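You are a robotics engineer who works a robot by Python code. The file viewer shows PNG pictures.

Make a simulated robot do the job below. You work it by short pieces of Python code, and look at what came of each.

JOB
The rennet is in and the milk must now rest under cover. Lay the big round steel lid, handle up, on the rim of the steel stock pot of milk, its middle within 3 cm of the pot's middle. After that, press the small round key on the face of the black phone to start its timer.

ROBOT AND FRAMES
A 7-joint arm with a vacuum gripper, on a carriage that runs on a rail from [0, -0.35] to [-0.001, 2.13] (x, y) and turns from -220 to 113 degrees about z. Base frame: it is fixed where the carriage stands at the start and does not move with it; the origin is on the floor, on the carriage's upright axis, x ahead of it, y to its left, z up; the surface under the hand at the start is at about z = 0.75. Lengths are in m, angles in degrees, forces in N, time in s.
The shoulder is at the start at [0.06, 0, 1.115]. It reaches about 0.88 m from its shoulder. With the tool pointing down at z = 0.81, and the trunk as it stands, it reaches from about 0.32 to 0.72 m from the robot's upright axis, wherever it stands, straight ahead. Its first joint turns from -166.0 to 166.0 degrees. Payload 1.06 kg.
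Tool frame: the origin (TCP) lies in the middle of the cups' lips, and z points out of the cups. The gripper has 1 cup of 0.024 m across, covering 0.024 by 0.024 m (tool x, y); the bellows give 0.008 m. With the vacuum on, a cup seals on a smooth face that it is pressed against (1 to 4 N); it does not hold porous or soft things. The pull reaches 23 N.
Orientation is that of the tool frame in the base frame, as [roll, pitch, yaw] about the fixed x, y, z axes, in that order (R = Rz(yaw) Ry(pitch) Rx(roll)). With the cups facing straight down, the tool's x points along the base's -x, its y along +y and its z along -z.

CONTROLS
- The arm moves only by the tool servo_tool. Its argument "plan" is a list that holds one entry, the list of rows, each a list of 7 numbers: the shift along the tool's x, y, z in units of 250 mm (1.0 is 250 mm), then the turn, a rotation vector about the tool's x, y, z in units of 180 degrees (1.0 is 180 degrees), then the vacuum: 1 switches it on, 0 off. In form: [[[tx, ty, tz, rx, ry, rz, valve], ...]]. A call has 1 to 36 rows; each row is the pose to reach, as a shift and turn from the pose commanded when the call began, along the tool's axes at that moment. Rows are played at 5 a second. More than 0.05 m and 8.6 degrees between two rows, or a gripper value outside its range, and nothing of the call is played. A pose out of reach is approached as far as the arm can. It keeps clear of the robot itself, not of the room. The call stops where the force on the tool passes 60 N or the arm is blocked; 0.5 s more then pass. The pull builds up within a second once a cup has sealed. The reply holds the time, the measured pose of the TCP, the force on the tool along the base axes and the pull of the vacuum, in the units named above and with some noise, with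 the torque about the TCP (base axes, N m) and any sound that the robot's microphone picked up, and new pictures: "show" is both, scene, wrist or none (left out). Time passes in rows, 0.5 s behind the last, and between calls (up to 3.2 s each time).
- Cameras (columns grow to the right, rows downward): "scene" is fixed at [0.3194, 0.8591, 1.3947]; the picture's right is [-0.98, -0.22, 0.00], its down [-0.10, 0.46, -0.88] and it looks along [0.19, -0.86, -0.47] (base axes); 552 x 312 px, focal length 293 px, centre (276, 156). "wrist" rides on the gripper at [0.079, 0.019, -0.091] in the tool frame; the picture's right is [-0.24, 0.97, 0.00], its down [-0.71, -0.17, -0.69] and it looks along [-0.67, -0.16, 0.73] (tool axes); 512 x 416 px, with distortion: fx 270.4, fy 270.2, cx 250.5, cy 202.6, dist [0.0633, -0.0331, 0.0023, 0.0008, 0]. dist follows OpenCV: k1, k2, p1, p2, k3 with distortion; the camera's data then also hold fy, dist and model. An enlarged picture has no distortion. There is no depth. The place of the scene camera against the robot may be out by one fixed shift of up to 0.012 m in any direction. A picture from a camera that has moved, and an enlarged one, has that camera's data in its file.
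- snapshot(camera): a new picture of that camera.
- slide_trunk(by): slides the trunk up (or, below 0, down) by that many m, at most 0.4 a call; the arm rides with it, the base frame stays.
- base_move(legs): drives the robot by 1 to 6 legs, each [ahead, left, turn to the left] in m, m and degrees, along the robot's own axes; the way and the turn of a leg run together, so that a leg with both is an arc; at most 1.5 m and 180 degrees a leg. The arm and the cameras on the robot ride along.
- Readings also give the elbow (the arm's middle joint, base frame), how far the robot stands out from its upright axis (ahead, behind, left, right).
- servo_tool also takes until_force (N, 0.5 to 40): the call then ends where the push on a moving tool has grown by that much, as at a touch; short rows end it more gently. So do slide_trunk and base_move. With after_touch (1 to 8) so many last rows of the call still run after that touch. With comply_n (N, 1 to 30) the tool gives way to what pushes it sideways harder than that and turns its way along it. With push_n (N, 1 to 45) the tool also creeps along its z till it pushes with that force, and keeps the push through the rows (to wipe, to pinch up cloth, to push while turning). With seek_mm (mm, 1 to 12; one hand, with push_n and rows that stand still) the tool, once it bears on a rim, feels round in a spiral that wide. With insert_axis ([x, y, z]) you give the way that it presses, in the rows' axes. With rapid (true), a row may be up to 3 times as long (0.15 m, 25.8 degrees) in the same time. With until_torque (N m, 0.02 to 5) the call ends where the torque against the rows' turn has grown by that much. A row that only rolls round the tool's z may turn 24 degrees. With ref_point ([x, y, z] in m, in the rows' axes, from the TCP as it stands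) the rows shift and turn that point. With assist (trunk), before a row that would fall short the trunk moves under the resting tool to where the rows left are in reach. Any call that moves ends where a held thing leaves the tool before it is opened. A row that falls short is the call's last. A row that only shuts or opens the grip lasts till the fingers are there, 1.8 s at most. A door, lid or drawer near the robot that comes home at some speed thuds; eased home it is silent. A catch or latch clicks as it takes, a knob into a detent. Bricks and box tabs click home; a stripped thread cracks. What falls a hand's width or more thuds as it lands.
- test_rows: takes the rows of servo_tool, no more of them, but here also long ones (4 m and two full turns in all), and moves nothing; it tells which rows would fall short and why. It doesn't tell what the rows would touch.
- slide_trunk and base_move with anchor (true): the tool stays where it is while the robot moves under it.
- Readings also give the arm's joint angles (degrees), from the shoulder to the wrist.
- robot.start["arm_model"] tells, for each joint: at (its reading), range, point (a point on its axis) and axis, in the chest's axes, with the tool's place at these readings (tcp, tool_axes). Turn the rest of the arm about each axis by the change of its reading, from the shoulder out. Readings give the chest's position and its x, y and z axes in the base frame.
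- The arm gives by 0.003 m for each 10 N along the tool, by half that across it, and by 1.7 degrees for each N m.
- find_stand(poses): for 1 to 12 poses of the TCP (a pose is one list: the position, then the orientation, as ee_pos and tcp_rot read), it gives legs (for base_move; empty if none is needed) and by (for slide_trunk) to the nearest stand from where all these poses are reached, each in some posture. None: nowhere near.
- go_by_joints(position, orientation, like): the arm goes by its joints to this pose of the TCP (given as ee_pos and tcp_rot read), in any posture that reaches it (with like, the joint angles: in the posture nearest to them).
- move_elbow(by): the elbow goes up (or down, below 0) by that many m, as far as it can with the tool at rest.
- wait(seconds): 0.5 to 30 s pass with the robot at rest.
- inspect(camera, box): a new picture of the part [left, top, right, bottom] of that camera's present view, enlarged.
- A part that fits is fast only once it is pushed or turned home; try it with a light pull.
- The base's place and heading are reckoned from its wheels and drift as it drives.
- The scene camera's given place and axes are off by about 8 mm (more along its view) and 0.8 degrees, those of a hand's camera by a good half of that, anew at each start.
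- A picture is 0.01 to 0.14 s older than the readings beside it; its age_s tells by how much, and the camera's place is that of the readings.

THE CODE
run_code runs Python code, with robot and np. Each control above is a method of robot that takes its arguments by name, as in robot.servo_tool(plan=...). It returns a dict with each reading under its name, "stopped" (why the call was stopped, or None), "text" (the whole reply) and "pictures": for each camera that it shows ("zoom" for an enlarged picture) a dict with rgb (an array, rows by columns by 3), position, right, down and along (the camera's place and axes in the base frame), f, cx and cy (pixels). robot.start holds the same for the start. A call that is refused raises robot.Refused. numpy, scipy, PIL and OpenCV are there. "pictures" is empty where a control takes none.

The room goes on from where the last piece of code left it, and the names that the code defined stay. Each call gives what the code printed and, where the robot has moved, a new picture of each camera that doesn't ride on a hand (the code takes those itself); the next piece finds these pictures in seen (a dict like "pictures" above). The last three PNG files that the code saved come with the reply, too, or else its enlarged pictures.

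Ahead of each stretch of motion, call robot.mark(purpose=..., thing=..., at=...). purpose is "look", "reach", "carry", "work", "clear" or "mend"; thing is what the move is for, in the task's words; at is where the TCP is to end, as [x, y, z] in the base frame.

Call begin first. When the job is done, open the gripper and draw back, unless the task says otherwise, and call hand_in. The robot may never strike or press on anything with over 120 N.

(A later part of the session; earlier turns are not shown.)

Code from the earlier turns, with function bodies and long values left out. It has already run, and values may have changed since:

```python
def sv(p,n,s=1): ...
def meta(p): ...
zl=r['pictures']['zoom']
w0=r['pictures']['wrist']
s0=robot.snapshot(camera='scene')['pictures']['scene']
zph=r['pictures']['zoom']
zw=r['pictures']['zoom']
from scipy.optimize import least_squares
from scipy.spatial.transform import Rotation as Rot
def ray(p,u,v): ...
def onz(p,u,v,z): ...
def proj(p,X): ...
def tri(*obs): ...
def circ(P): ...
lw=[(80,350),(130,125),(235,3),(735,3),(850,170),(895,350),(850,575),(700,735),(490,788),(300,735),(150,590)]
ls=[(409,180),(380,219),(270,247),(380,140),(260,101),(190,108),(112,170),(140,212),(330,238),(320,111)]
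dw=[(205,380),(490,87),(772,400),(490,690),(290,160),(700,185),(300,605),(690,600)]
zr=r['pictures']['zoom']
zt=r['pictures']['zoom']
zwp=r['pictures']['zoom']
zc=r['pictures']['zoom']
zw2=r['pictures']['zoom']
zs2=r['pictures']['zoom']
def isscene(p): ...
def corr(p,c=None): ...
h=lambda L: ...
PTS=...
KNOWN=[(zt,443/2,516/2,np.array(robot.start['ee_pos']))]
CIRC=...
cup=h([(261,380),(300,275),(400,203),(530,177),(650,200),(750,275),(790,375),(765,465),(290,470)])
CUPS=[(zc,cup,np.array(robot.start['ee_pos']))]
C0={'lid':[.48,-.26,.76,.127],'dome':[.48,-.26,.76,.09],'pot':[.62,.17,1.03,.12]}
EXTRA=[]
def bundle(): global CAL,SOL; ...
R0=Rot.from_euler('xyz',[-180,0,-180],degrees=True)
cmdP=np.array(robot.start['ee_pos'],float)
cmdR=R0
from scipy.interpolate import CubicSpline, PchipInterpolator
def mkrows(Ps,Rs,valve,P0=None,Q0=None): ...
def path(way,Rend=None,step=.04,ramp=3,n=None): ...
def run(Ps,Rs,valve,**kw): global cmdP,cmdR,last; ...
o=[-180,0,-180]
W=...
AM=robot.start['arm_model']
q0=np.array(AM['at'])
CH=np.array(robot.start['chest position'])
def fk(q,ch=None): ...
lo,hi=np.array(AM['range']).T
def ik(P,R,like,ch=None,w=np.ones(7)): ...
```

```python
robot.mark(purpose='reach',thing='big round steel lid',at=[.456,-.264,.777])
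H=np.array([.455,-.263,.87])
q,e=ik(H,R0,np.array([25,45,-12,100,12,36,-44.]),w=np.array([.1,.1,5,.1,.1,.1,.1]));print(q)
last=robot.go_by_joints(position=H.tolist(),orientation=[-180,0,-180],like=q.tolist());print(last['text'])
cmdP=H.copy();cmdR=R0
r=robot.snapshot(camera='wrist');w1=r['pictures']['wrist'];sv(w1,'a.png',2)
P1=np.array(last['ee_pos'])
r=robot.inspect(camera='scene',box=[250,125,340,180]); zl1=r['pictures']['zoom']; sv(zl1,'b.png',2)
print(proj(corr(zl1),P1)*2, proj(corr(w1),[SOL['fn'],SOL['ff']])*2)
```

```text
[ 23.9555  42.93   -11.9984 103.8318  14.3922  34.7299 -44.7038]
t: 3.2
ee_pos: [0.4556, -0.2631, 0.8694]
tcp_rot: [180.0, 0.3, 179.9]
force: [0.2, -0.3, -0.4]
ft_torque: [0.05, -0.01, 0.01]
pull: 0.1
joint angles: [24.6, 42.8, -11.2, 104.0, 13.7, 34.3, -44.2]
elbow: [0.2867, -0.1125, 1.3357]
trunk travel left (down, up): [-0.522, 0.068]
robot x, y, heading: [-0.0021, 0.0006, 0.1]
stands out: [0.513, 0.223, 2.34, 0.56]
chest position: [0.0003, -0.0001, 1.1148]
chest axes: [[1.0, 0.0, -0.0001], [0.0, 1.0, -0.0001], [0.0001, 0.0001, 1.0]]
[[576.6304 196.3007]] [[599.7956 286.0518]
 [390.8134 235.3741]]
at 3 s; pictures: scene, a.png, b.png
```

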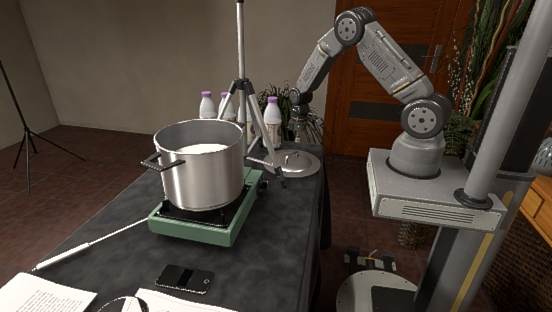

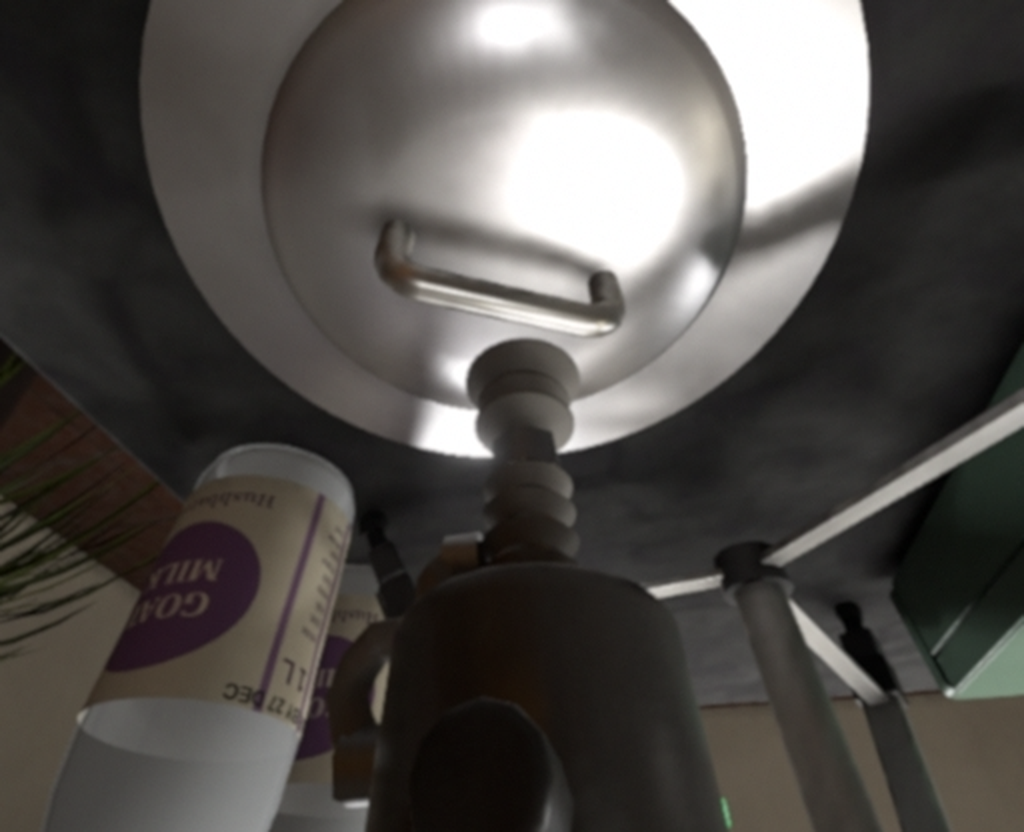

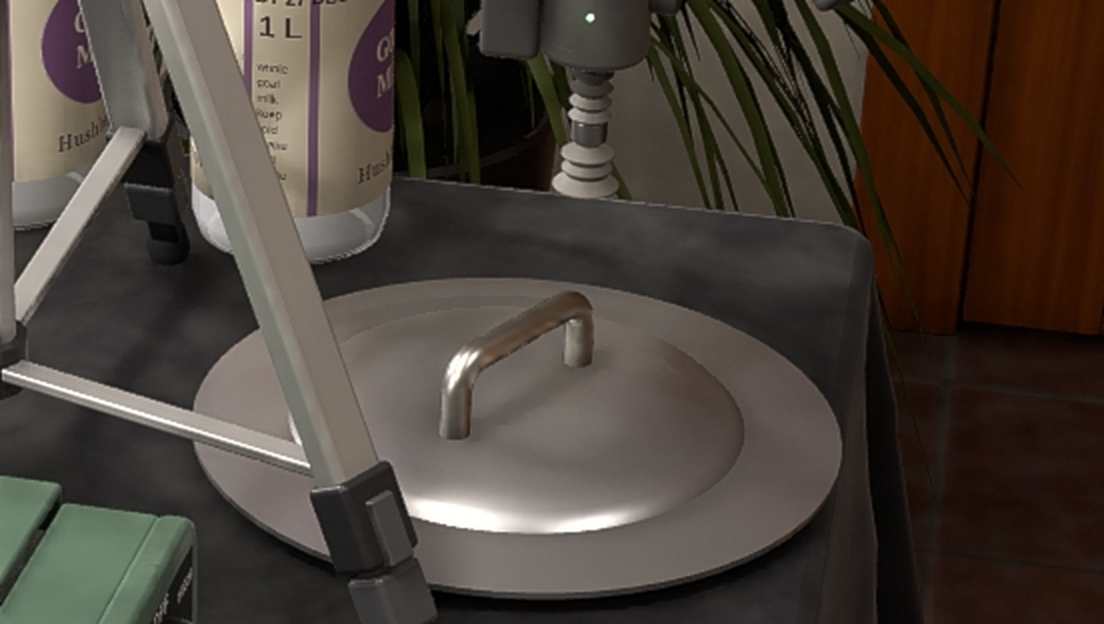

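```python
PTS['fn'].append((w1,603/2,284/2));PTS['ff'].append((w1,394/2,233/2))
KNOWN.append((zl1,585/2,186/2,P1))
CIRC['lid'].append((w1,h([(141,80),(160,215),(230,338),(330,413),(440,453),(620,440),(720,383),(810,285),(862,160),(868,60)])))
CIRC['dome'].append((w1,h([(262,180),(290,65),(285,280),(370,368),(640,376),(720,280),(746,160),(715,55)])))
PTS['ht']=[(zs2,888/2,52/2),(zw,487/2,465/2),(w1,497/2,301/2)]
bundle()
d=SOL['fn']-SOL['ff'];d/=np.linalg.norm(d);nrm=np.array([-d[1],d[0],0]);print(nrm,(SOL['fn']+SOL['ff'])/2)
print('bar dia',35/2/270*np.dot(SOL['ht']-w1['position'],w1['along']))
```

```text
cal [-0.0025  0.0071 -0.0092  0.0091  0.0174 -0.013  -0.0064 -0.001   0.0041
 -0.0082  0.0017 -0.003 ] rms 0.765832633560784 3.298278436082176
fn [ 0.4956 -0.2379  0.7715] [0.0014 0.0008 0.0021]
ff [ 0.4574 -0.3088  0.7712] [0.0013 0.001  0.0023]
knob [ 0.5299 -0.0131  0.812 ] [0.002  0.0012 0.0021]
ball [ 0.4748 -0.0777  0.7552] [0.0018 0.001  0.0024]
c1 [ 0.5983 -0.0541  0.8299] [0.002  0.0013 0.0021]
c2 [0.6002 0.0322 0.8304] [0.0025 0.0015 0.0023]
hub [ 0.6702 -0.1828  1.1321] [0.0039 0.0021 0.0026]
bot [ 0.6024 -0.438   0.9971] [0.0057 0.0046 0.0063]
ph [ 0.6063 -0.0065  1.032 ] [0.002  0.0016 0.0016]
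ht [ 0.4778 -0.2744  0.798 ] [0.0015 0.0012 0.0025]
lid [ 0.478  -0.2736  0.7592  0.1281] [0.0012 0.0007 0.0015 0.0005]
dome [ 0.4772 -0.2731  0.7613  0.0894] [0.0012 0.0007 0.0017 0.0005]
pot [0.6895 0.1529 1.0517 0.1219] [0.0027 0.0022 0.0016 0.0008]
[-0.8801  0.4747  0.    ] [ 0.4765 -0.2734  0.7713]
bar dia 0.012346555715698742
at 3 s; pictures: none, as the robot has not moved
```

```python
LC=np.array([.4772,-.2736]);G=LC+.0225*nrm[:2]
robot.mark(purpose='reach',thing='big round steel lid',at=[*map(float,G),.771])
run(*path([[*G,.788]],step=.03,ramp=2),0)
run(*path([[*G,.763]],n=8,ramp=.1),1,until_force=3)
r=robot.snapshot(camera='wrist');w2=r['pictures']['wrist'];sv(w2,'a.png',2)
r=robot.inspect(camera='scene',box=[250,125,340,180]); zl2=r['pictures']['zoom']; sv(zl2,'b.png',2)
```

```text
t: 4.4
ee_pos: [0.458, -0.2616, 0.7868]
tcp_rot: [180.0, 0.2, 179.9]
force: [0.3, -0.5, -0.2]
ft_torque: [0.02, 0.02, -0.01]
pull: 0.2
joint angles: [26.8, 54.2, -8.3, 100.0, 15.2, 26.7, -45.2]
elbow: [0.3184, -0.1352, 1.2801]
joints allow a turn about the tool's z of: [250.0, -180.0]
trunk travel left (down, up): [-0.522, 0.068]
robot x, y, heading: [-0.0021, 0.0006, 0.1]
stands out: [0.515, 0.223, 2.34, 0.56]
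chest position: [0.0002, -0.0003, 1.1148]
chest axes: [[1.0, 0.0, 0.0], [0.0, 1.0, 0.0001], [0.0, -0.0001, 1.0]]
t: 6.2
ee_pos: [0.4565, -0.2623, 0.7719]
tcp_rot: [180.0, 0.2, 179.9]
force: [0.3, -1.0, -0.1]
ft_torque: [-0.01, 0.01, -0.07]
pull: 22.6
joint angles: [27.2, 56.5, -7.8, 99.0, 15.3, 25.5, -45.3]
elbow: [0.3186, -0.1405, 1.2687]
joints allow a turn about the tool's z of: [250.0, -180.0]
trunk travel left (down, up): [-0.522, 0.068]
robot x, y, heading: [-0.0021, 0.0006, 0.1]
stands out: [0.515, 0.223, 2.34, 0.56]
chest position: [0.0002, -0.0002, 1.1148]
chest axes: [[1.0, 0.0, 0.0], [0.0, 1.0, 0.0], [0.0, 0.0, 1.0]]
stopped in row 7: the force on the tool changed by as much as was asked; the commanded pose now lies on the row's line, as far along as the tool got
at 6 s; pictures: scene, a.png, b.png
```

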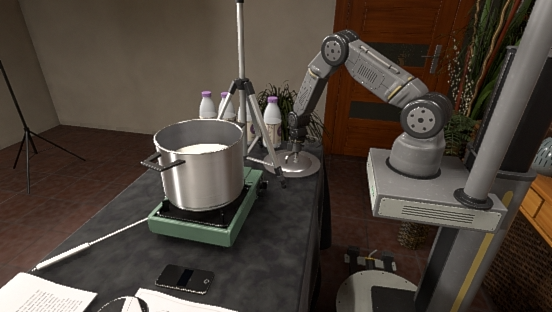

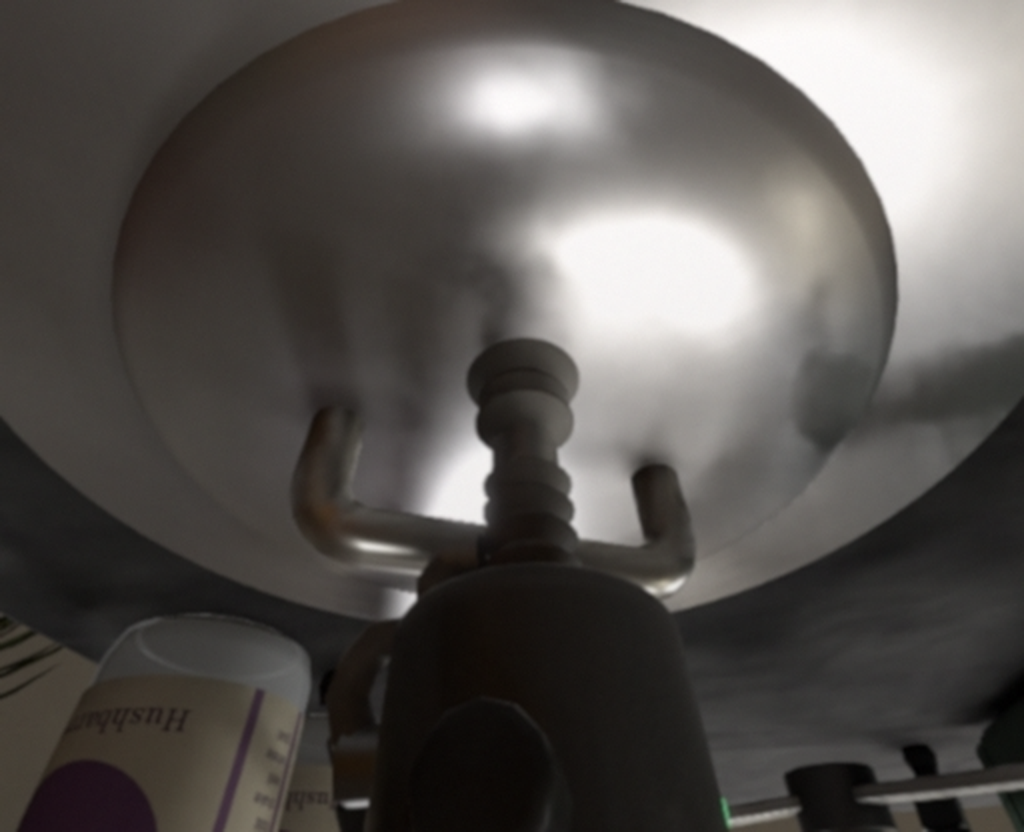

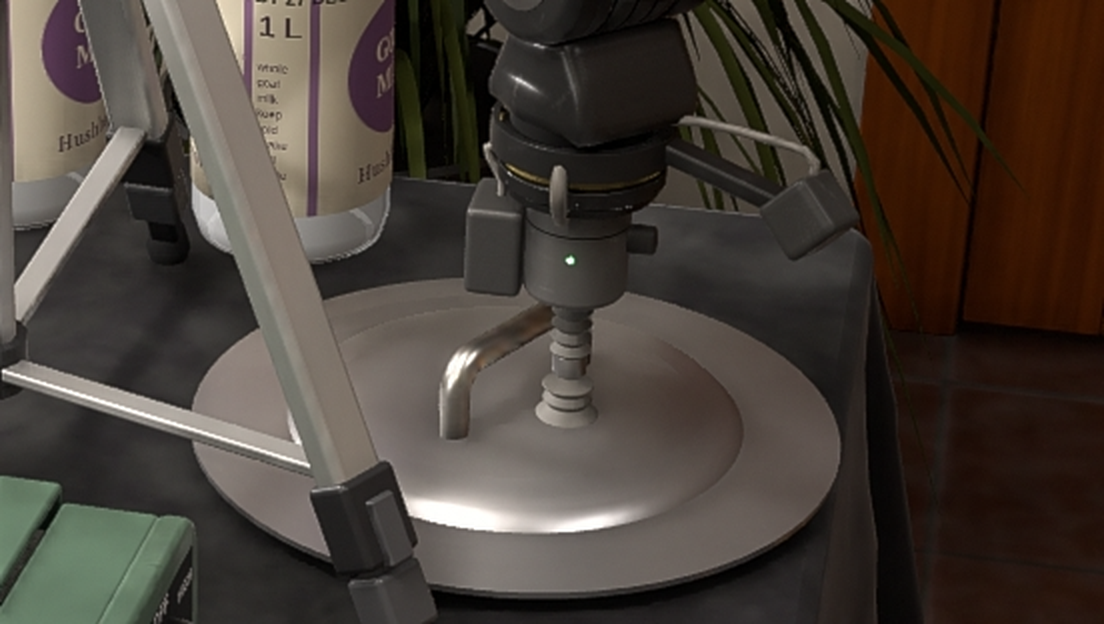

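```python
P2=np.array(last['ee_pos']);OFF=LC-G
PC=SOL['pot'][:2].copy()
robot.mark(purpose='carry',thing='big round steel lid',at=[*map(float,PC-OFF),1.068])
cmdP=np.array([*G,.7719])
run(*path([[G[0],G[1],.785],[G[0]-.006,G[1],.815]],step=.012,ramp=3),1)
P3=np.array(last['ee_pos'])
r=robot.snapshot(camera='wrist');w3=r['pictures']['wrist'];sv(w3,'a.png',2)
r=robot.inspect(camera='scene',box=[250,125,340,180]); zl3=r['pictures']['zoom']; sv(zl3,'b.png',2)
```

```text
t: 7.7
ee_pos: [0.453, -0.2622, 0.8151]
tcp_rot: [-180.0, 0.0, 179.9]
force: [-0.1, 0.1, -4.0]
ft_torque: [0.04, 0.07, 0.01]
pull: 22.8
joint angles: [26.6, 49.9, -8.8, 102.5, 14.3, 28.6, -44.9]
elbow: [0.3053, -0.1276, 1.3007]
joints allow a turn about the tool's z of: [250.0, -180.0]
trunk travel left (down, up): [-0.522, 0.068]
robot x, y, heading: [-0.0021, 0.0006, 0.1]
stands out: [0.51, 0.223, 2.34, 0.56]
chest position: [0.0003, -0.0002, 1.1148]
chest axes: [[1.0, 0.0, -0.0001], [0.0, 1.0, 0.0], [0.0001, 0.0, 1.0]]
at 8 s; pictures: scene, a.png, b.png
```

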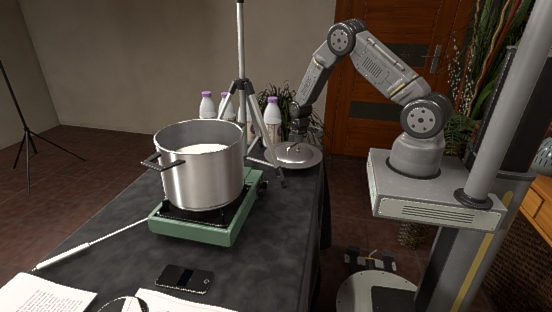

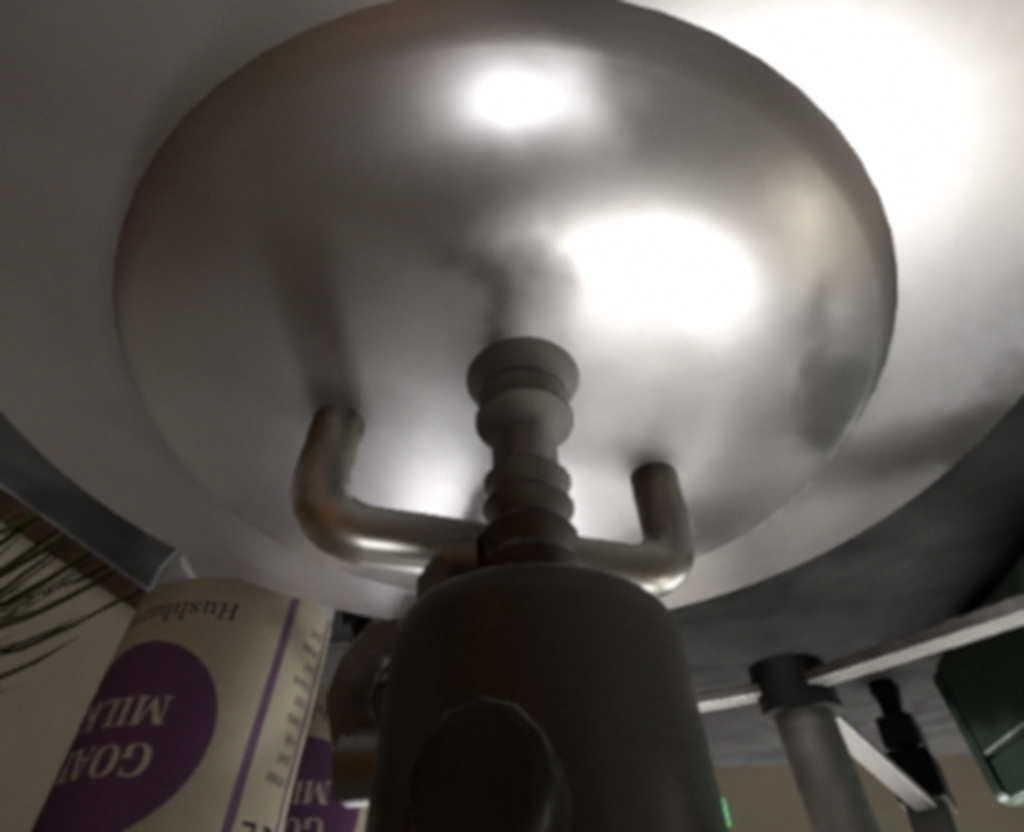

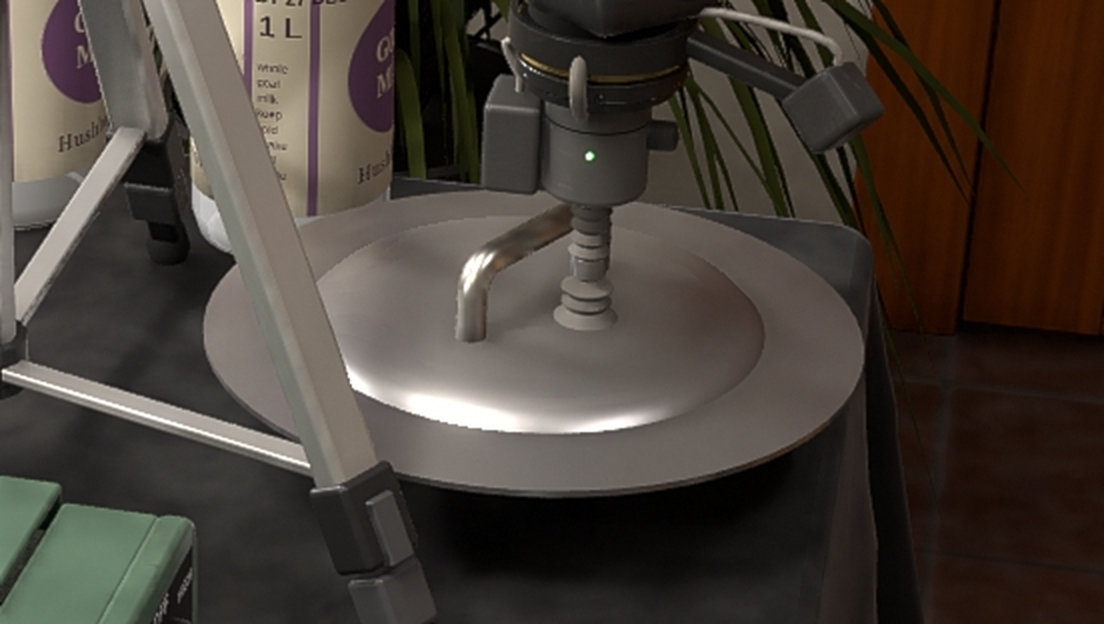

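```python
KNOWN.append((zl2,566/2,413/2,P2));KNOWN.append((zl3,585/2,316/2,P3))
PTS['fn'].append((w2,655/2,478/2));PTS['ff'].append((w2,339/2,424/2))
bundle()
PC=SOL['pot'][:2].copy();T=PC-OFF
Ps,Rs=path([[.415,-.258,.95],[.39,-.19,1.075],[.41,-.04,1.12],[.52,.115,1.12],[*T,1.105]],step=.036,ramp=4)
def segd(X,a,b):
    t=np.clip((X-a)@(b-a)/((b-a)@(b-a)),0,1);return np.linalg.norm(X-a-np.outer(t,b-a),axis=1).min()
th=np.linspace(0,2*np.pi,90)
for P in Ps:
    X=P+np.r_[OFF,-.012]+.129*np.c_[np.cos(th),np.sin(th),0*th]
    print(P,'leg %.3f post %.3f bottle %.3f pot_xy %.3f'%(segd(X,SOL['hub'],SOL['ball']),segd(X,SOL['hub']-[0,0,.4],SOL['hub']+[0,0,.5]),segd(X,SOL['bot'],SOL['bot']-[0,0,.25]),np.linalg.norm(P[:2]+OFF-PC)-.255))
print(len(Ps),robot.test_rows(plan=[mkrows(Ps,Rs,1)])['text'])
```

```text
cal [-0.0039  0.0064 -0.0108  0.0084  0.0179 -0.0115 -0.0064 -0.001   0.0039
 -0.0086  0.0019 -0.0006] rms 0.8114315518161941 3.540383343429874
fn [ 0.4961 -0.2371  0.7709] [0.0012 0.0008 0.0013]
ff [ 0.458  -0.3077  0.7707] [0.0011 0.001  0.0015]
knob [ 0.5308 -0.0124  0.8121] [0.0017 0.0011 0.0019]
ball [ 0.4756 -0.0769  0.7552] [0.0016 0.001  0.0021]
c1 [ 0.5991 -0.0536  0.8301] [0.0017 0.0012 0.0019]
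c2 [0.6012 0.0329 0.8306] [0.0022 0.0014 0.0021]
hub [ 0.6707 -0.183   1.1323] [0.0038 0.002  0.0025]
bot [ 0.6025 -0.4381  0.9968] [0.0058 0.0047 0.0064]
ph [ 0.6071 -0.0063  1.0324] [0.0018 0.0015 0.0015]
ht [ 0.4782 -0.274   0.7976] [0.0013 0.0015 0.0024]
lid [ 0.4783 -0.2731  0.7591  0.1282] [0.001  0.0007 0.0012 0.0004]
dome [ 0.4775 -0.2728  0.7611  0.0896] [0.001  0.0007 0.0014 0.0004]
pot [0.6906 0.1532 1.0523 0.122 ] [0.0024 0.0021 0.0015 0.0008]
[ 0.4496 -0.2629  0.821 ] leg 0.055 post 0.092 bottle 0.083 pot_xy 0.226
[ 0.4453 -0.2628  0.8356] leg 0.054 post 0.096 bottle 0.086 pot_xy 0.228
[ 0.4386 -0.2624  0.8589] leg 0.053 post 0.102 bottle 0.090 pot_xy 0.230
[ 0.4298 -0.2613  0.8908] leg 0.055 post 0.110 bottle 0.097 pot_xy 0.234
[ 0.4208 -0.2596  0.9254] leg 0.060 post 0.117 bottle 0.104 pot_xy 0.237
[ 0.4127 -0.2568  0.9602] leg 0.068 post 0.124 bottle 0.112 pot_xy 0.239
[ 0.4049 -0.2471  0.9938] leg 0.074 post 0.128 bottle 0.124 pot_xy 0.234
[ 0.3979 -0.2318  1.0253] leg 0.080 post 0.131 bottle 0.141 pot_xy 0.226
[ 0.3922 -0.2117  1.0544] leg 0.086 post 0.133 bottle 0.165 pot_xy 0.213
[ 0.3901 -0.1852  1.0781] leg 0.091 post 0.132 bottle 0.193 pot_xy 0.193
[ 0.3922 -0.1532  1.0942] leg 0.092 post 0.130 bottle 0.222 pot_xy 0.167
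[ 0.396  -0.1197  1.1061] leg 0.096 post 0.131 bottle 0.251 pot_xy 0.140
[ 0.4012 -0.0853  1.1148] leg 0.102 post 0.136 bottle 0.279 pot_xy 0.112
[ 0.4077 -0.0505  1.1197] leg 0.111 post 0.143 bottle 0.307 pot_xy 0.084
[ 0.4175 -0.0161  1.12  ] leg 0.119 post 0.152 bottle 0.333 pot_xy 0.056
[0.4327 0.0163 1.12  ] leg 0.126 post 0.159 bottle 0.357 pot_xy 0.025
[0.4517 0.0467 1.12  ] leg 0.135 post 0.167 bottle 0.380 pot_xy -0.007
[0.4739 0.0748 1.12  ] leg 0.144 post 0.175 bottle 0.401 pot_xy -0.039
[0.4994 0.0999 1.12  ] leg 0.154 post 0.183 bottle 0.420 pot_xy -0.072
[0.5289 0.1202 1.1199] leg 0.162 post 0.188 bottle 0.436 pot_xy -0.107
[0.5609 0.1362 1.1179] leg 0.170 post 0.192 bottle 0.449 pot_xy -0.142
[0.5942 0.1489 1.1145] leg 0.177 post 0.197 bottle 0.460 pot_xy -0.177
[0.626  0.1574 1.1106] leg 0.185 post 0.202 bottle 0.469 pot_xy -0.210
[0.6496 0.1616 1.1076] leg 0.190 post 0.205 bottle 0.474 pot_xy -0.234
[0.6646 0.1634 1.1058] leg 0.193 post 0.207 bottle 0.477 pot_xy -0.249
[0.6708 0.1638 1.105 ] leg 0.195 post 0.208 bottle 0.479 pot_xy -0.255
26 every row is in reach
at 8 s; pictures: scene
```

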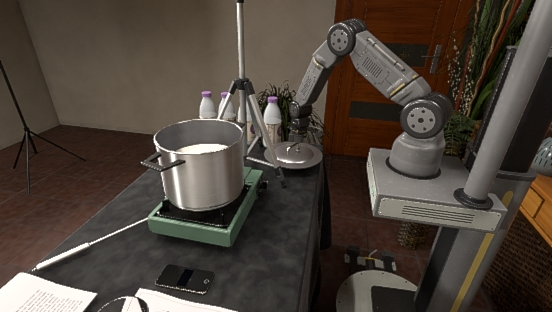

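```python
robot.mark(purpose='carry',thing='big round steel lid',at=[*map(float,T),1.068])
run(Ps,Rs,1)
P4=np.array(last['ee_pos'])
r=robot.snapshot(camera='wrist');w4=r['pictures']['wrist'];sv(w4,'a.png',2)
r=robot.inspect(camera='scene',box=[135,95,260,170]); zr4=r['pictures']['zoom']; sv(zr4,'b.png',2)
print(proj(corr(zr4),P4)*2)
```

```text
t: 13.4
ee_pos: [0.6691, 0.163, 1.1061]
tcp_rot: [-180.0, 0.0, 179.9]
force: [0.7, 0.0, -3.9]
ft_torque: [-0.01, 0.08, -0.03]
pull: 22.7
joint angles: [-12.4, 51.7, 6.8, 42.6, -5.3, 85.9, 17.0]
elbow: [0.3364, 0.0649, 1.2914]
joints allow a turn about the tool's z of: [160.0, -200.0]
trunk travel left (down, up): [-0.522, 0.068]
robot x, y, heading: [-0.0021, 0.0006, 0.1]
stands out: [0.718, 0.223, 2.34, 0.56]
chest position: [0.0004, -0.0001, 1.1148]
chest axes: [[1.0, 0.0, -0.0002], [0.0, 1.0, -0.0001], [0.0002, 0.0001, 1.0]]
[[604.251  194.4846]]
at 13 s; pictures: scene, a.png, b.png
```

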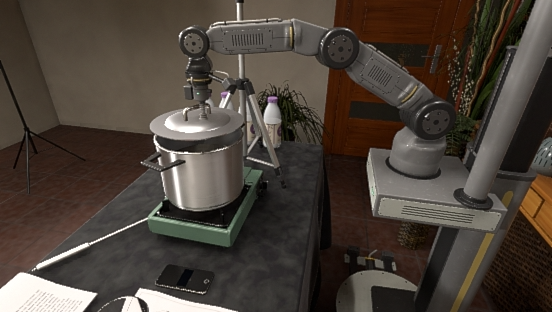

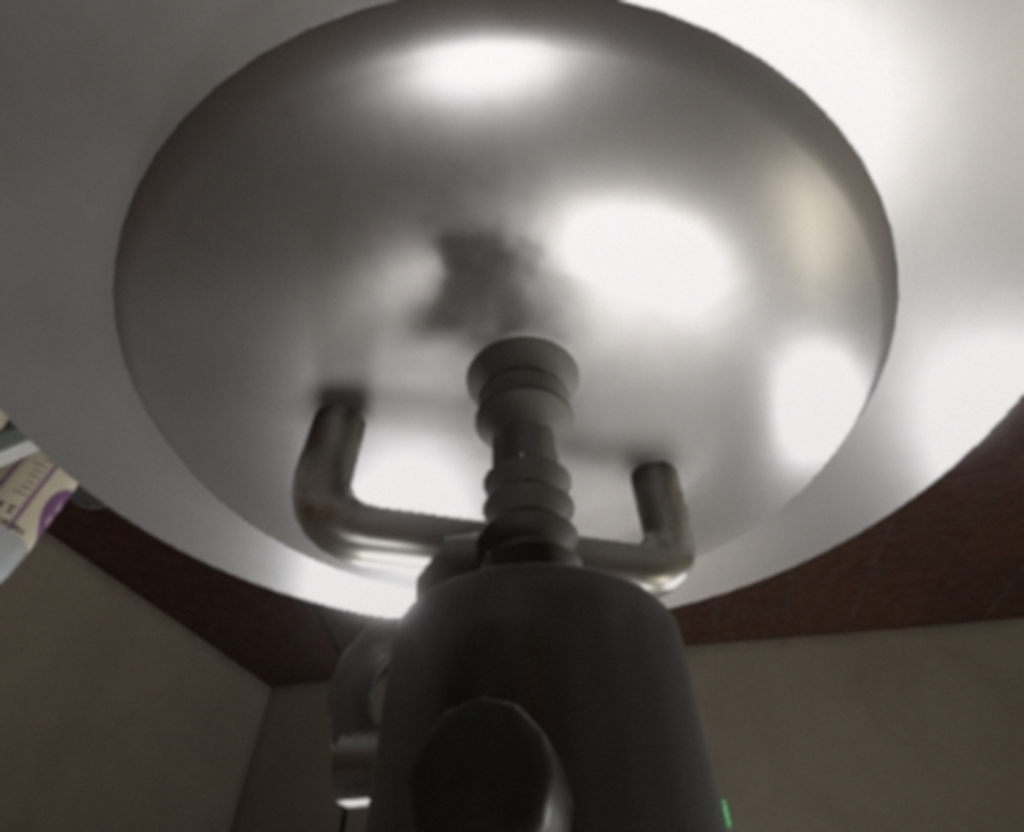

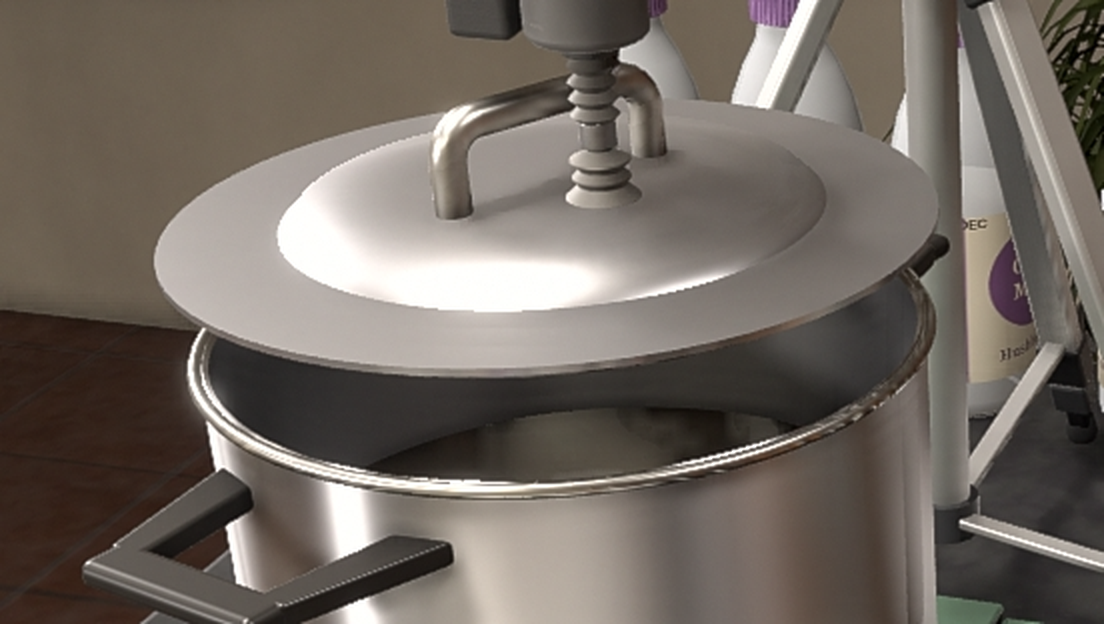

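```python
KNOWN.append((zr4,603/2,195/2,P4));bundle()
L4=h([(155,260),(185,208),(290,151),(400,121),(700,100),(800,115),(890,147),(938,205),(900,265),(780,324),(620,362),(470,371),(320,356),(200,319)])
for z in (1.089,1.092,1.095): print(z,circ([onz(corr(zr4),u,v,z) for u,v in L4]))
print(P4[:2]+OFF,SOL['pot'])
```

```text
cal [-0.0032  0.0059 -0.0105  0.008   0.0174 -0.0116 -0.0064 -0.001   0.0039
 -0.0086  0.002  -0.0008] rms 0.8062980105612884 3.549504733453855
fn [ 0.4961 -0.2371  0.7709] [0.0011 0.0008 0.0013]
ff [ 0.458  -0.3077  0.7707] [0.0011 0.001  0.0015]
knob [ 0.5306 -0.0124  0.8122] [0.0013 0.0011 0.0016]
ball [ 0.4754 -0.0769  0.7553] [0.0013 0.001  0.0019]
c1 [ 0.599  -0.0536  0.8302] [0.0014 0.0012 0.0017]
c2 [0.6011 0.0328 0.8307] [0.0017 0.0013 0.0018]
hub [ 0.6706 -0.183   1.1324] [0.0037 0.0018 0.0025]
bot [ 0.6026 -0.4381  0.9968] [0.0057 0.0046 0.0064]
ph [ 0.6069 -0.0063  1.0325] [0.0012 0.0013 0.0011]
ht [ 0.4782 -0.274   0.7977] [0.0013 0.0015 0.0024]
lid [ 0.4783 -0.2731  0.7591  0.1282] [0.001  0.0007 0.0012 0.0004]
dome [ 0.4775 -0.2727  0.7611  0.0896] [0.001  0.0007 0.0013 0.0004]
pot [0.6903 0.153  1.0524 0.122 ] [0.0014 0.0015 0.0009 0.0007]
1.089 (array([0.6957, 0.1432]), np.float64(0.1287), np.float64(0.00102))
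1.092 (array([0.692 , 0.1504]), np.float64(0.1274), np.float64(0.00101))
1.095 (array([0.6883, 0.1575]), np.float64(0.1261), np.float64(0.001))
[0.6889 0.1523] [0.6903 0.153  1.0524 0.122 ]
at 13 s; pictures: none, as the robot has not moved
```

```python
T2=np.array([.6703,.1645])
robot.mark(purpose='carry',thing='big round steel lid',at=[*map(float,T2),1.068])
run(*path([[*T2,1.058]],n=10,ramp=.1),1,until_force=4)
P5=np.array(last['ee_pos'])
r=robot.inspect(camera='scene',box=[135,95,260,170]); zr5=r['pictures']['zoom']; sv(zr5,'b.png',2)
```

```text
t: 15.9
ee_pos: [0.6709, 0.1663, 1.0666]
tcp_rot: [-180.0, 0.2, 180.0]
force: [0.1, -0.4, -2.8]
ft_torque: [-0.02, -0.04, 0.01]
pull: 22.7
joint angles: [-12.3, 52.0, 6.5, 48.5, -5.3, 79.6, 17.3]
elbow: [0.3337, 0.0656, 1.2901]
joints allow a turn about the tool's z of: [170.0, -200.0]
trunk travel left (down, up): [-0.522, 0.068]
robot x, y, heading: [-0.0021, 0.0006, 0.1]
stands out: [0.718, 0.223, 2.34, 0.56]
chest position: [0.0003, -0.0002, 1.1147]
chest axes: [[1.0, 0.0001, -0.0001], [-0.0001, 1.0, 0.0], [0.0001, 0.0, 1.0]]
stopped in row 10: the force on the tool changed by as much as was asked; the commanded pose now lies on the row's line, as far along as the tool got
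at 16 s; pictures: scene, b.png
```

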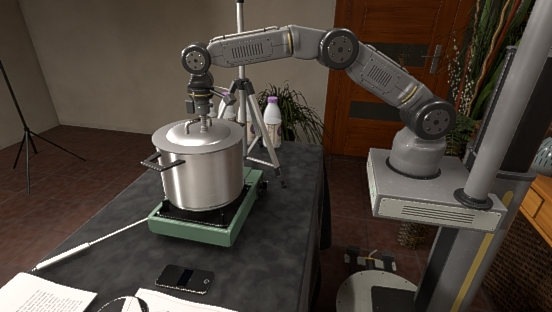

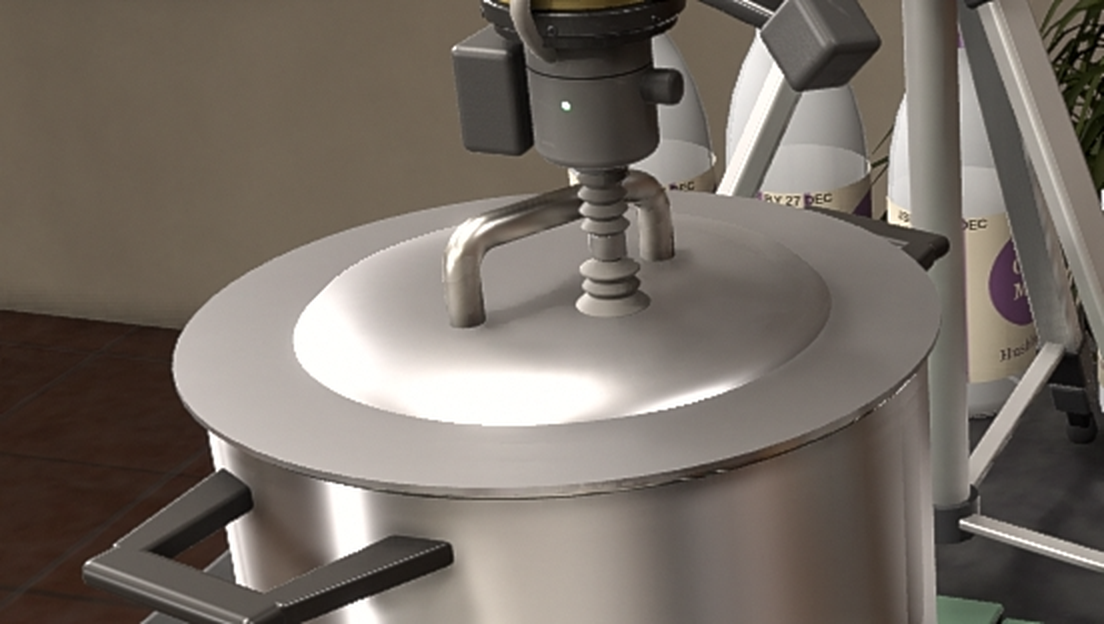

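```python
robot.mark(purpose='clear',thing='big round steel lid',at=[.662,.172,1.125])
run([cmdP.copy()],[R0],0)
for z in (.75,.755,.76): print('key',onz(corr(zph),849/2,366/2,z))
print('phone',[onz(corr(zph),u/2,v/2,.754) for u,v in [(315,125),(965,235),(825,530),(135,400)]])
print('pot handle',[onz(corr(zr),u/2,v/2,1.032) for u,v in [(15,508),(200,575)]])
print('chest',[onz(corr(s0),1128/3,582/3,z) for z in (.8,.85,.9)],'table edge',onz(corr(s0),935/3,700/3,.746))
KEY=onz(corr(zph),849/2,366/2,.754)
Ps,Rs=path([[.668,.168,1.10],[.645,.20,1.13],[.60,.32,1.115],[KEY[0],KEY[1],1.01]],step=.042,ramp=3)
print(Ps,robot.test_rows(plan=[mkrows(Ps,Rs,0)])['text'])
```

```text
t: 16.7
ee_pos: [0.6709, 0.1654, 1.0675]
tcp_rot: [-180.0, 0.2, 180.0]
force: [-0.2, 0.0, 0.7]
mean force: [-0.06, 0.01, -0.65]
ft_torque: [0.02, 0.01, -0.01]
pull: 0.0
joint angles: [-12.3, 51.8, 6.6, 48.8, -5.3, 79.5, 17.3]
elbow: [0.337, 0.0645, 1.2914]
joints allow a turn about the tool's z of: [170.0, -200.0]
trunk travel left (down, up): [-0.522, 0.068]
robot x, y, heading: [-0.0021, 0.0006, 0.1]
stands out: [0.717, 0.223, 2.34, 0.56]
chest position: [0.0002, -0.0002, 1.1148]
chest axes: [[1.0, 0.0, 0.0], [0.0, 1.0, 0.0], [0.0, 0.0, 1.0]]
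key [0.5927 0.3962 0.75  ]
key [0.5906 0.3999 0.755 ]
key [0.5885 0.4036 0.76  ]
phone [array([0.7172, 0.3697, 0.754 ]), array([0.5816, 0.3662, 0.754 ]), array([0.5809, 0.4325, 0.754 ]), array([0.7157, 0.4351, 0.754 ])]
pot handle [array([0.7755, 0.3126, 1.032 ]), array([0.7107, 0.3322, 1.032 ])]
chest [array([ 0.1404, -0.0409,  0.8   ]), array([0.1555, 0.0358, 0.85  ]), array([0.1706, 0.1126, 0.9   ])] table edge [0.3446 0.1507 0.746 ]
[[0.6707 0.1664 1.0764]
 [0.668  0.168  1.0998]
 [0.6523 0.1882 1.126 ]
 [0.6329 0.2244 1.1291]
 [0.6168 0.2628 1.1254]
 [0.6039 0.302  1.1192]
 [0.597  0.34   1.1045]
 [0.5933 0.3675 1.0735]
 [0.5915 0.386  1.0407]
 [0.5911 0.3956 1.0191]
 [0.591  0.3991 1.01  ]] every row is in reach
at 17 s; pictures: scene
```

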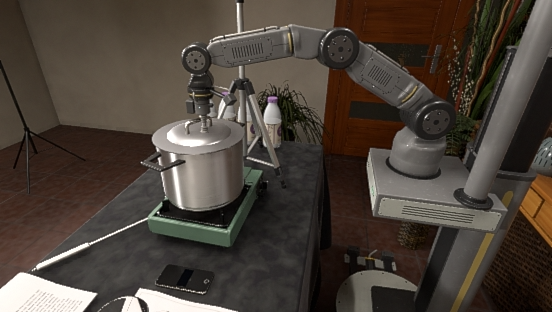

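```python
robot.mark(purpose='reach',thing='small round key on the black phone',at=[*map(float,KEY)])
run(Ps,Rs,0)
assert not last['stopped']
E=np.array(last['elbow']);Wr=np.array(last['ee_pos'])
cl=segd(np.array([[*SOL['pot'][:2],0]]),E*[1,1,0],Wr*[1,1,0]);print('forearm to pot axis',cl)
assert cl>.235
last=robot.slide_trunk(by=-.19);print(last['text']);cmdP=cmdP-[0,0,.19]
P6=np.array(last['ee_pos'])
r=robot.snapshot(camera='wrist');w6=r['pictures']['wrist'];sv(w6,'a.png',2)
r=robot.inspect(camera='scene',box=[140,235,240,300]); zp6=r['pictures']['zoom']; sv(zp6,'b.png',2)
u,v=proj(corr(w6),KEY)[0];print(u*2,v*2,proj(corr(zp6),P6)*2)
r=robot.inspect(camera='wrist',box=[int(u-70),int(v-40),int(u+70),int(v+100)]); zw6=r['pictures']['zoom']; sv(zw6,'c.png',2)
```

```text
t: 19.4
ee_pos: [0.5896, 0.3992, 1.0099]
tcp_rot: [-179.9, 0.2, 180.0]
force: [0.9, -0.6, 0.4]
ft_torque: [0.01, -0.02, 0.0]
pull: 0.0
joint angles: [-34.9, 63.8, 6.9, 35.7, -6.4, 80.6, 39.0]
elbow: [0.3153, 0.1851, 1.2284]
joints allow a turn about the tool's z of: [140.0, -220.0]
trunk travel left (down, up): [-0.522, 0.068]
robot x, y, heading: [-0.0021, 0.0006, 0.1]
stands out: [0.642, 0.223, 2.34, 0.56]
chest position: [0.0002, -0.0002, 1.1148]
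chest axes: [[1.0, 0.0, 0.0], [0.0, 1.0, 0.0], [0.0, 0.0, 1.0]]
forearm to pot axis 0.25601853114953543
t: 22.2
ee_pos: [0.5899, 0.3988, 0.8205]
tcp_rot: [-180.0, 0.2, 180.0]
force: [-0.7, -0.3, -0.1]
ft_torque: [0.01, 0.05, 0.0]
pull: 0.1
joint angles: [-34.5, 63.9, 7.9, 35.5, -7.4, 80.8, 39.2]
elbow: [0.3173, 0.1828, 1.0368]
trunk travel left (down, up): [-0.332, 0.258]
robot x, y, heading: [-0.0021, 0.0006, 0.1]
stands out: [0.643, 0.223, 2.34, 0.56]
chest position: [-0.0, -0.0001, 0.9255]
chest axes: [[1.0, 0.0, 0.0], [0.0, 1.0, 0.0], [0.0, 0.0, 1.0]]
522.9403008498318 250.0690155539738 [[691.3749 268.0848]]
at 22 s; pictures: scene, a.png, b.png, c.png
```

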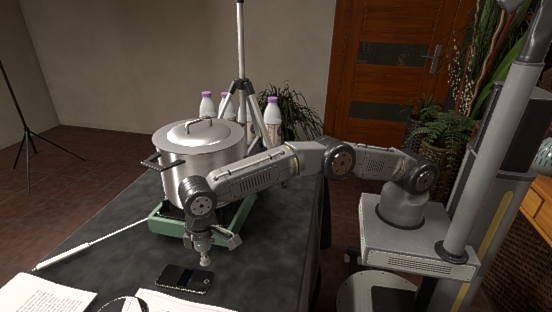

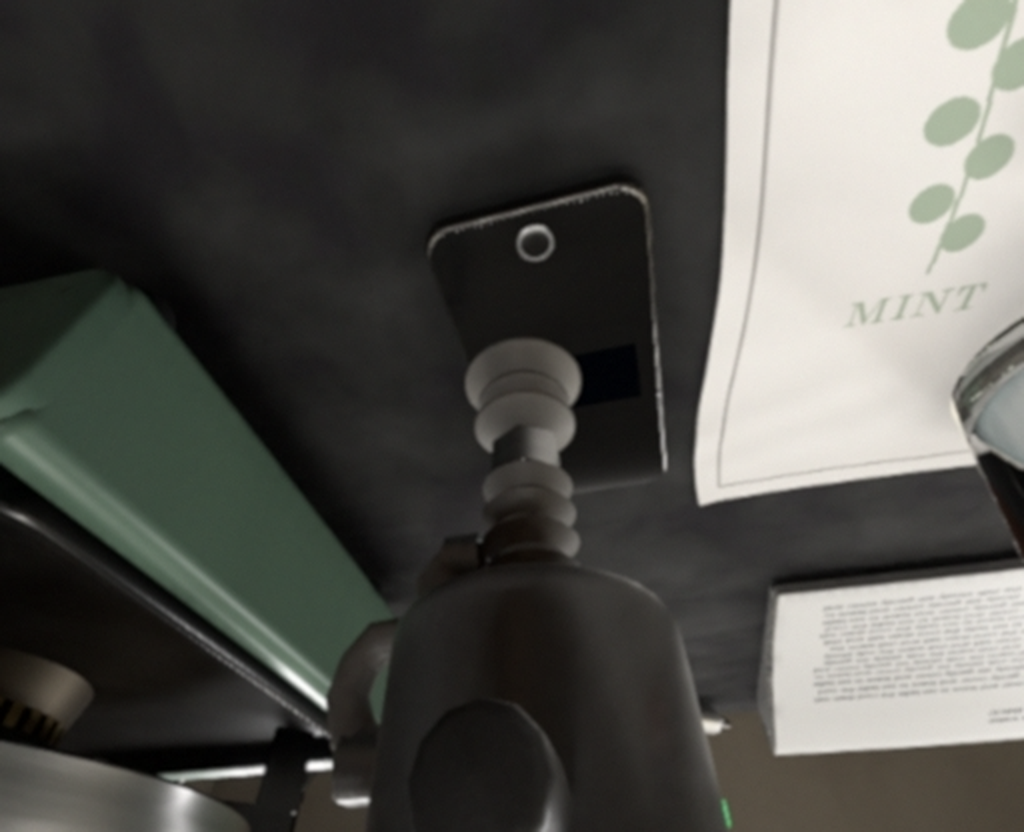

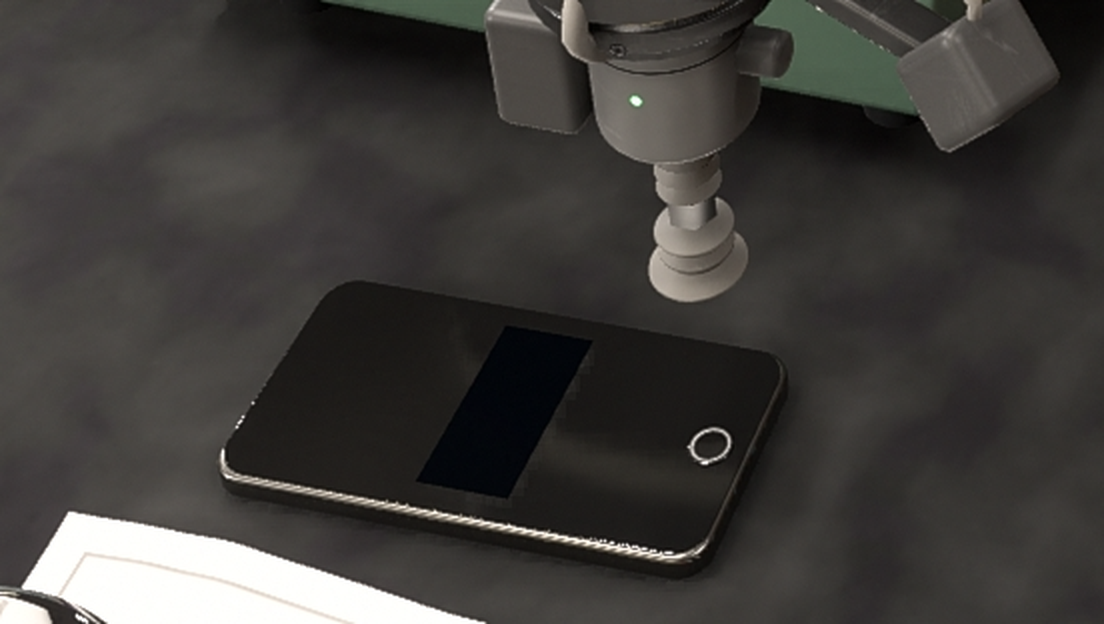

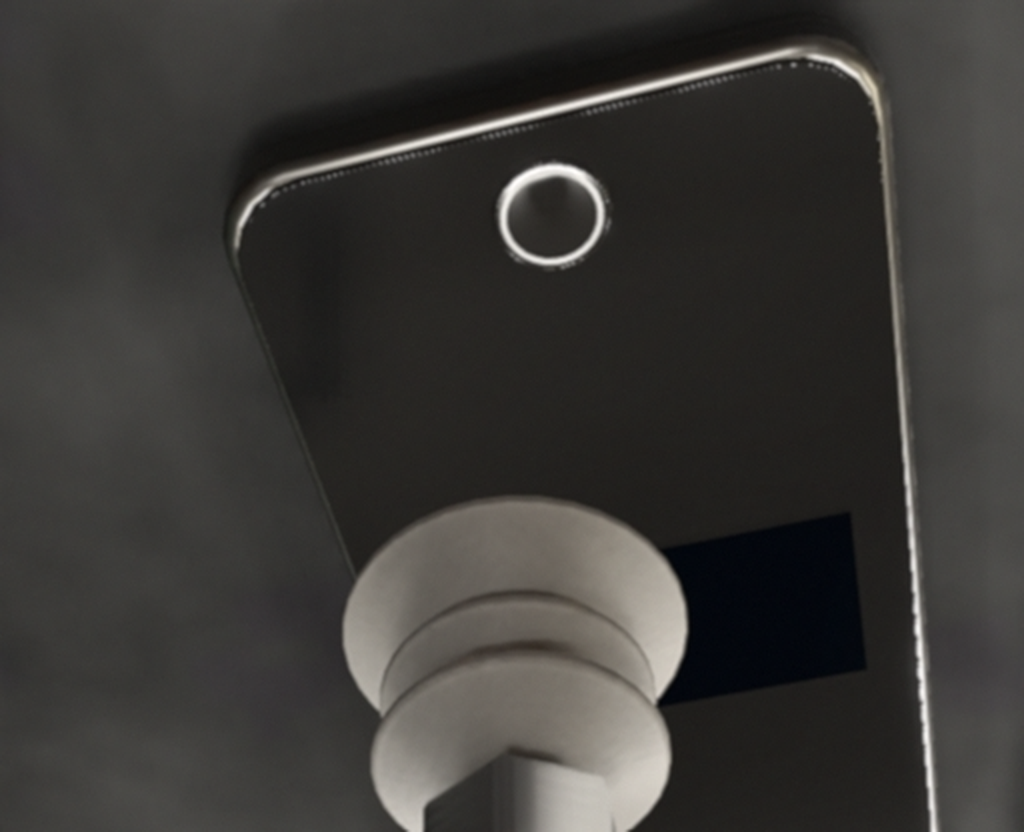

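```python
KNOWN.append((zp6,698/2,263/2,P6))
PTS['key']=[(zp6,710/2,445/2),(zw6,552/2,214/2)]
PTS['d1']=[(zp6,509/2,498/2),(zw6,850/2,513/2)]
PTS['d2']=[(zp6,416/2,481/2),(zw6,866/2,668/2)]
print(tri(*[(corr(p),u,v) for p,u,v in PTS['key']]))
bundle()
KEY=SOL['key']
print(robot.test_rows(plan=[mkrows([KEY+[0,0,.02],KEY-[0,0,.015]],[R0]*2,0)])['text'])
```

```text
(array([0.5879, 0.4034, 0.7594]), [0.001, 0.001])
cal [-0.0015  0.0069 -0.0129  0.0086  0.0157 -0.0121 -0.0064 -0.0009  0.0043
 -0.0086  0.0022 -0.0011] rms 0.7927532602740411 3.51102495259567
fn [ 0.4964 -0.2371  0.7706] [0.0011 0.0008 0.0013]
ff [ 0.4583 -0.3078  0.7705] [0.0011 0.001  0.0014]
knob [ 0.531  -0.0123  0.8117] [0.0013 0.0011 0.0015]
ball [ 0.4759 -0.0768  0.7546] [0.0013 0.001  0.0018]
c1 [ 0.5994 -0.0535  0.8297] [0.0014 0.0011 0.0016]
c2 [0.6015 0.0331 0.8301] [0.0017 0.0013 0.0018]
hub [ 0.671  -0.1829  1.1322] [0.0038 0.0017 0.0025]
bot [ 0.6029 -0.4381  0.9967] [0.006  0.0048 0.0067]
ph [ 0.6072 -0.0063  1.0323] [0.0011 0.0013 0.0011]
ht [ 0.4785 -0.2741  0.7974] [0.0013 0.0015 0.0023]
key [0.5882 0.4034 0.7571] [0.0013 0.0005 0.0023]
d1 [0.6334 0.4301 0.7572] [0.0014 0.0006 0.0017]
d2 [0.6596 0.4305 0.7565] [0.0016 0.0006 0.0017]
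lid [ 0.4787 -0.2732  0.7588  0.1283] [0.0009 0.0007 0.0011 0.0004]
dome [ 0.4779 -0.2728  0.7607  0.0896] [0.001  0.0007 0.0013 0.0004]
pot [0.6906 0.1535 1.0521 0.1223] [0.0013 0.0013 0.0009 0.0006]
every row is in reach
at 22 s; pictures: scene
```

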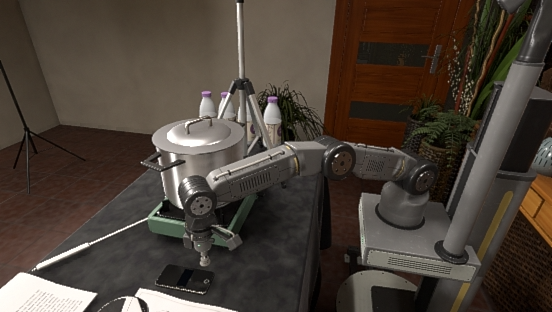

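```python
robot.mark(purpose='reach',thing='small round key on the black phone',at=[*map(float,KEY)])
K2=KEY[:2]+[.0008,0]
run(*path([[*K2,.772]],step=.025,ramp=2),0)
robot.mark(purpose='work',thing='small round key on the black phone',at=[*map(float,KEY)])
zs=list(np.linspace(.769,.743,10))+[.778,.795]
run([np.r_[K2,z] for z in zs],[R0]*len(zs),0,until_force=6,after_touch=2)
r=robot.snapshot(camera='wrist');w7=r['pictures']['wrist'];sv(w7,'a.png',2)
r=robot.inspect(camera='scene',box=[140,235,240,300]); zp7=r['pictures']['zoom']; sv(zp7,'b.png',2)
```

```text
t: 23.0
ee_pos: [0.5878, 0.4031, 0.7733]
tcp_rot: [-179.9, 0.2, 180.0]
force: [0.7, -0.1, 0.6]
ft_torque: [0.01, 0.03, 0.01]
pull: 0.0
joint angles: [-34.9, 66.1, 7.7, 39.0, -7.4, 75.1, 39.9]
elbow: [0.3163, 0.184, 1.0257]
joints allow a turn about the tool's z of: [140.0, -220.0]
trunk travel left (down, up): [-0.332, 0.258]
robot x, y, heading: [-0.0021, 0.0006, 0.1]
stands out: [0.64, 0.223, 2.34, 0.56]
chest position: [-0.0001, -0.0002, 0.9255]
chest axes: [[1.0, 0.0, 0.0001], [0.0, 1.0, 0.0001], [-0.0001, -0.0001, 1.0]]
t: 26.1
ee_pos: [0.5887, 0.4039, 0.7656]
tcp_rot: [-179.9, 0.1, 180.0]
force: [0.6, 0.2, 0.1]
ft_torque: [0.02, 0.02, -0.03]
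pull: 0.2
joint angles: [-34.9, 66.9, 7.5, 38.8, -7.3, 74.5, 39.8]
elbow: [0.3204, 0.1874, 1.0211]
joints allow a turn about the tool's z of: [140.0, -220.0]
a touch in row 11; it went on from row 12
trunk travel left (down, up): [-0.332, 0.258]
robot x, y, heading: [-0.0021, 0.0006, 0.1]
stands out: [0.641, 0.223, 2.34, 0.56]
chest position: [-0.0, -0.0001, 0.9253]
chest axes: [[1.0, 0.0, 0.0], [0.0, 1.0, 0.0], [0.0, 0.0, 1.0]]
at 26 s; pictures: scene, a.png, b.png
```

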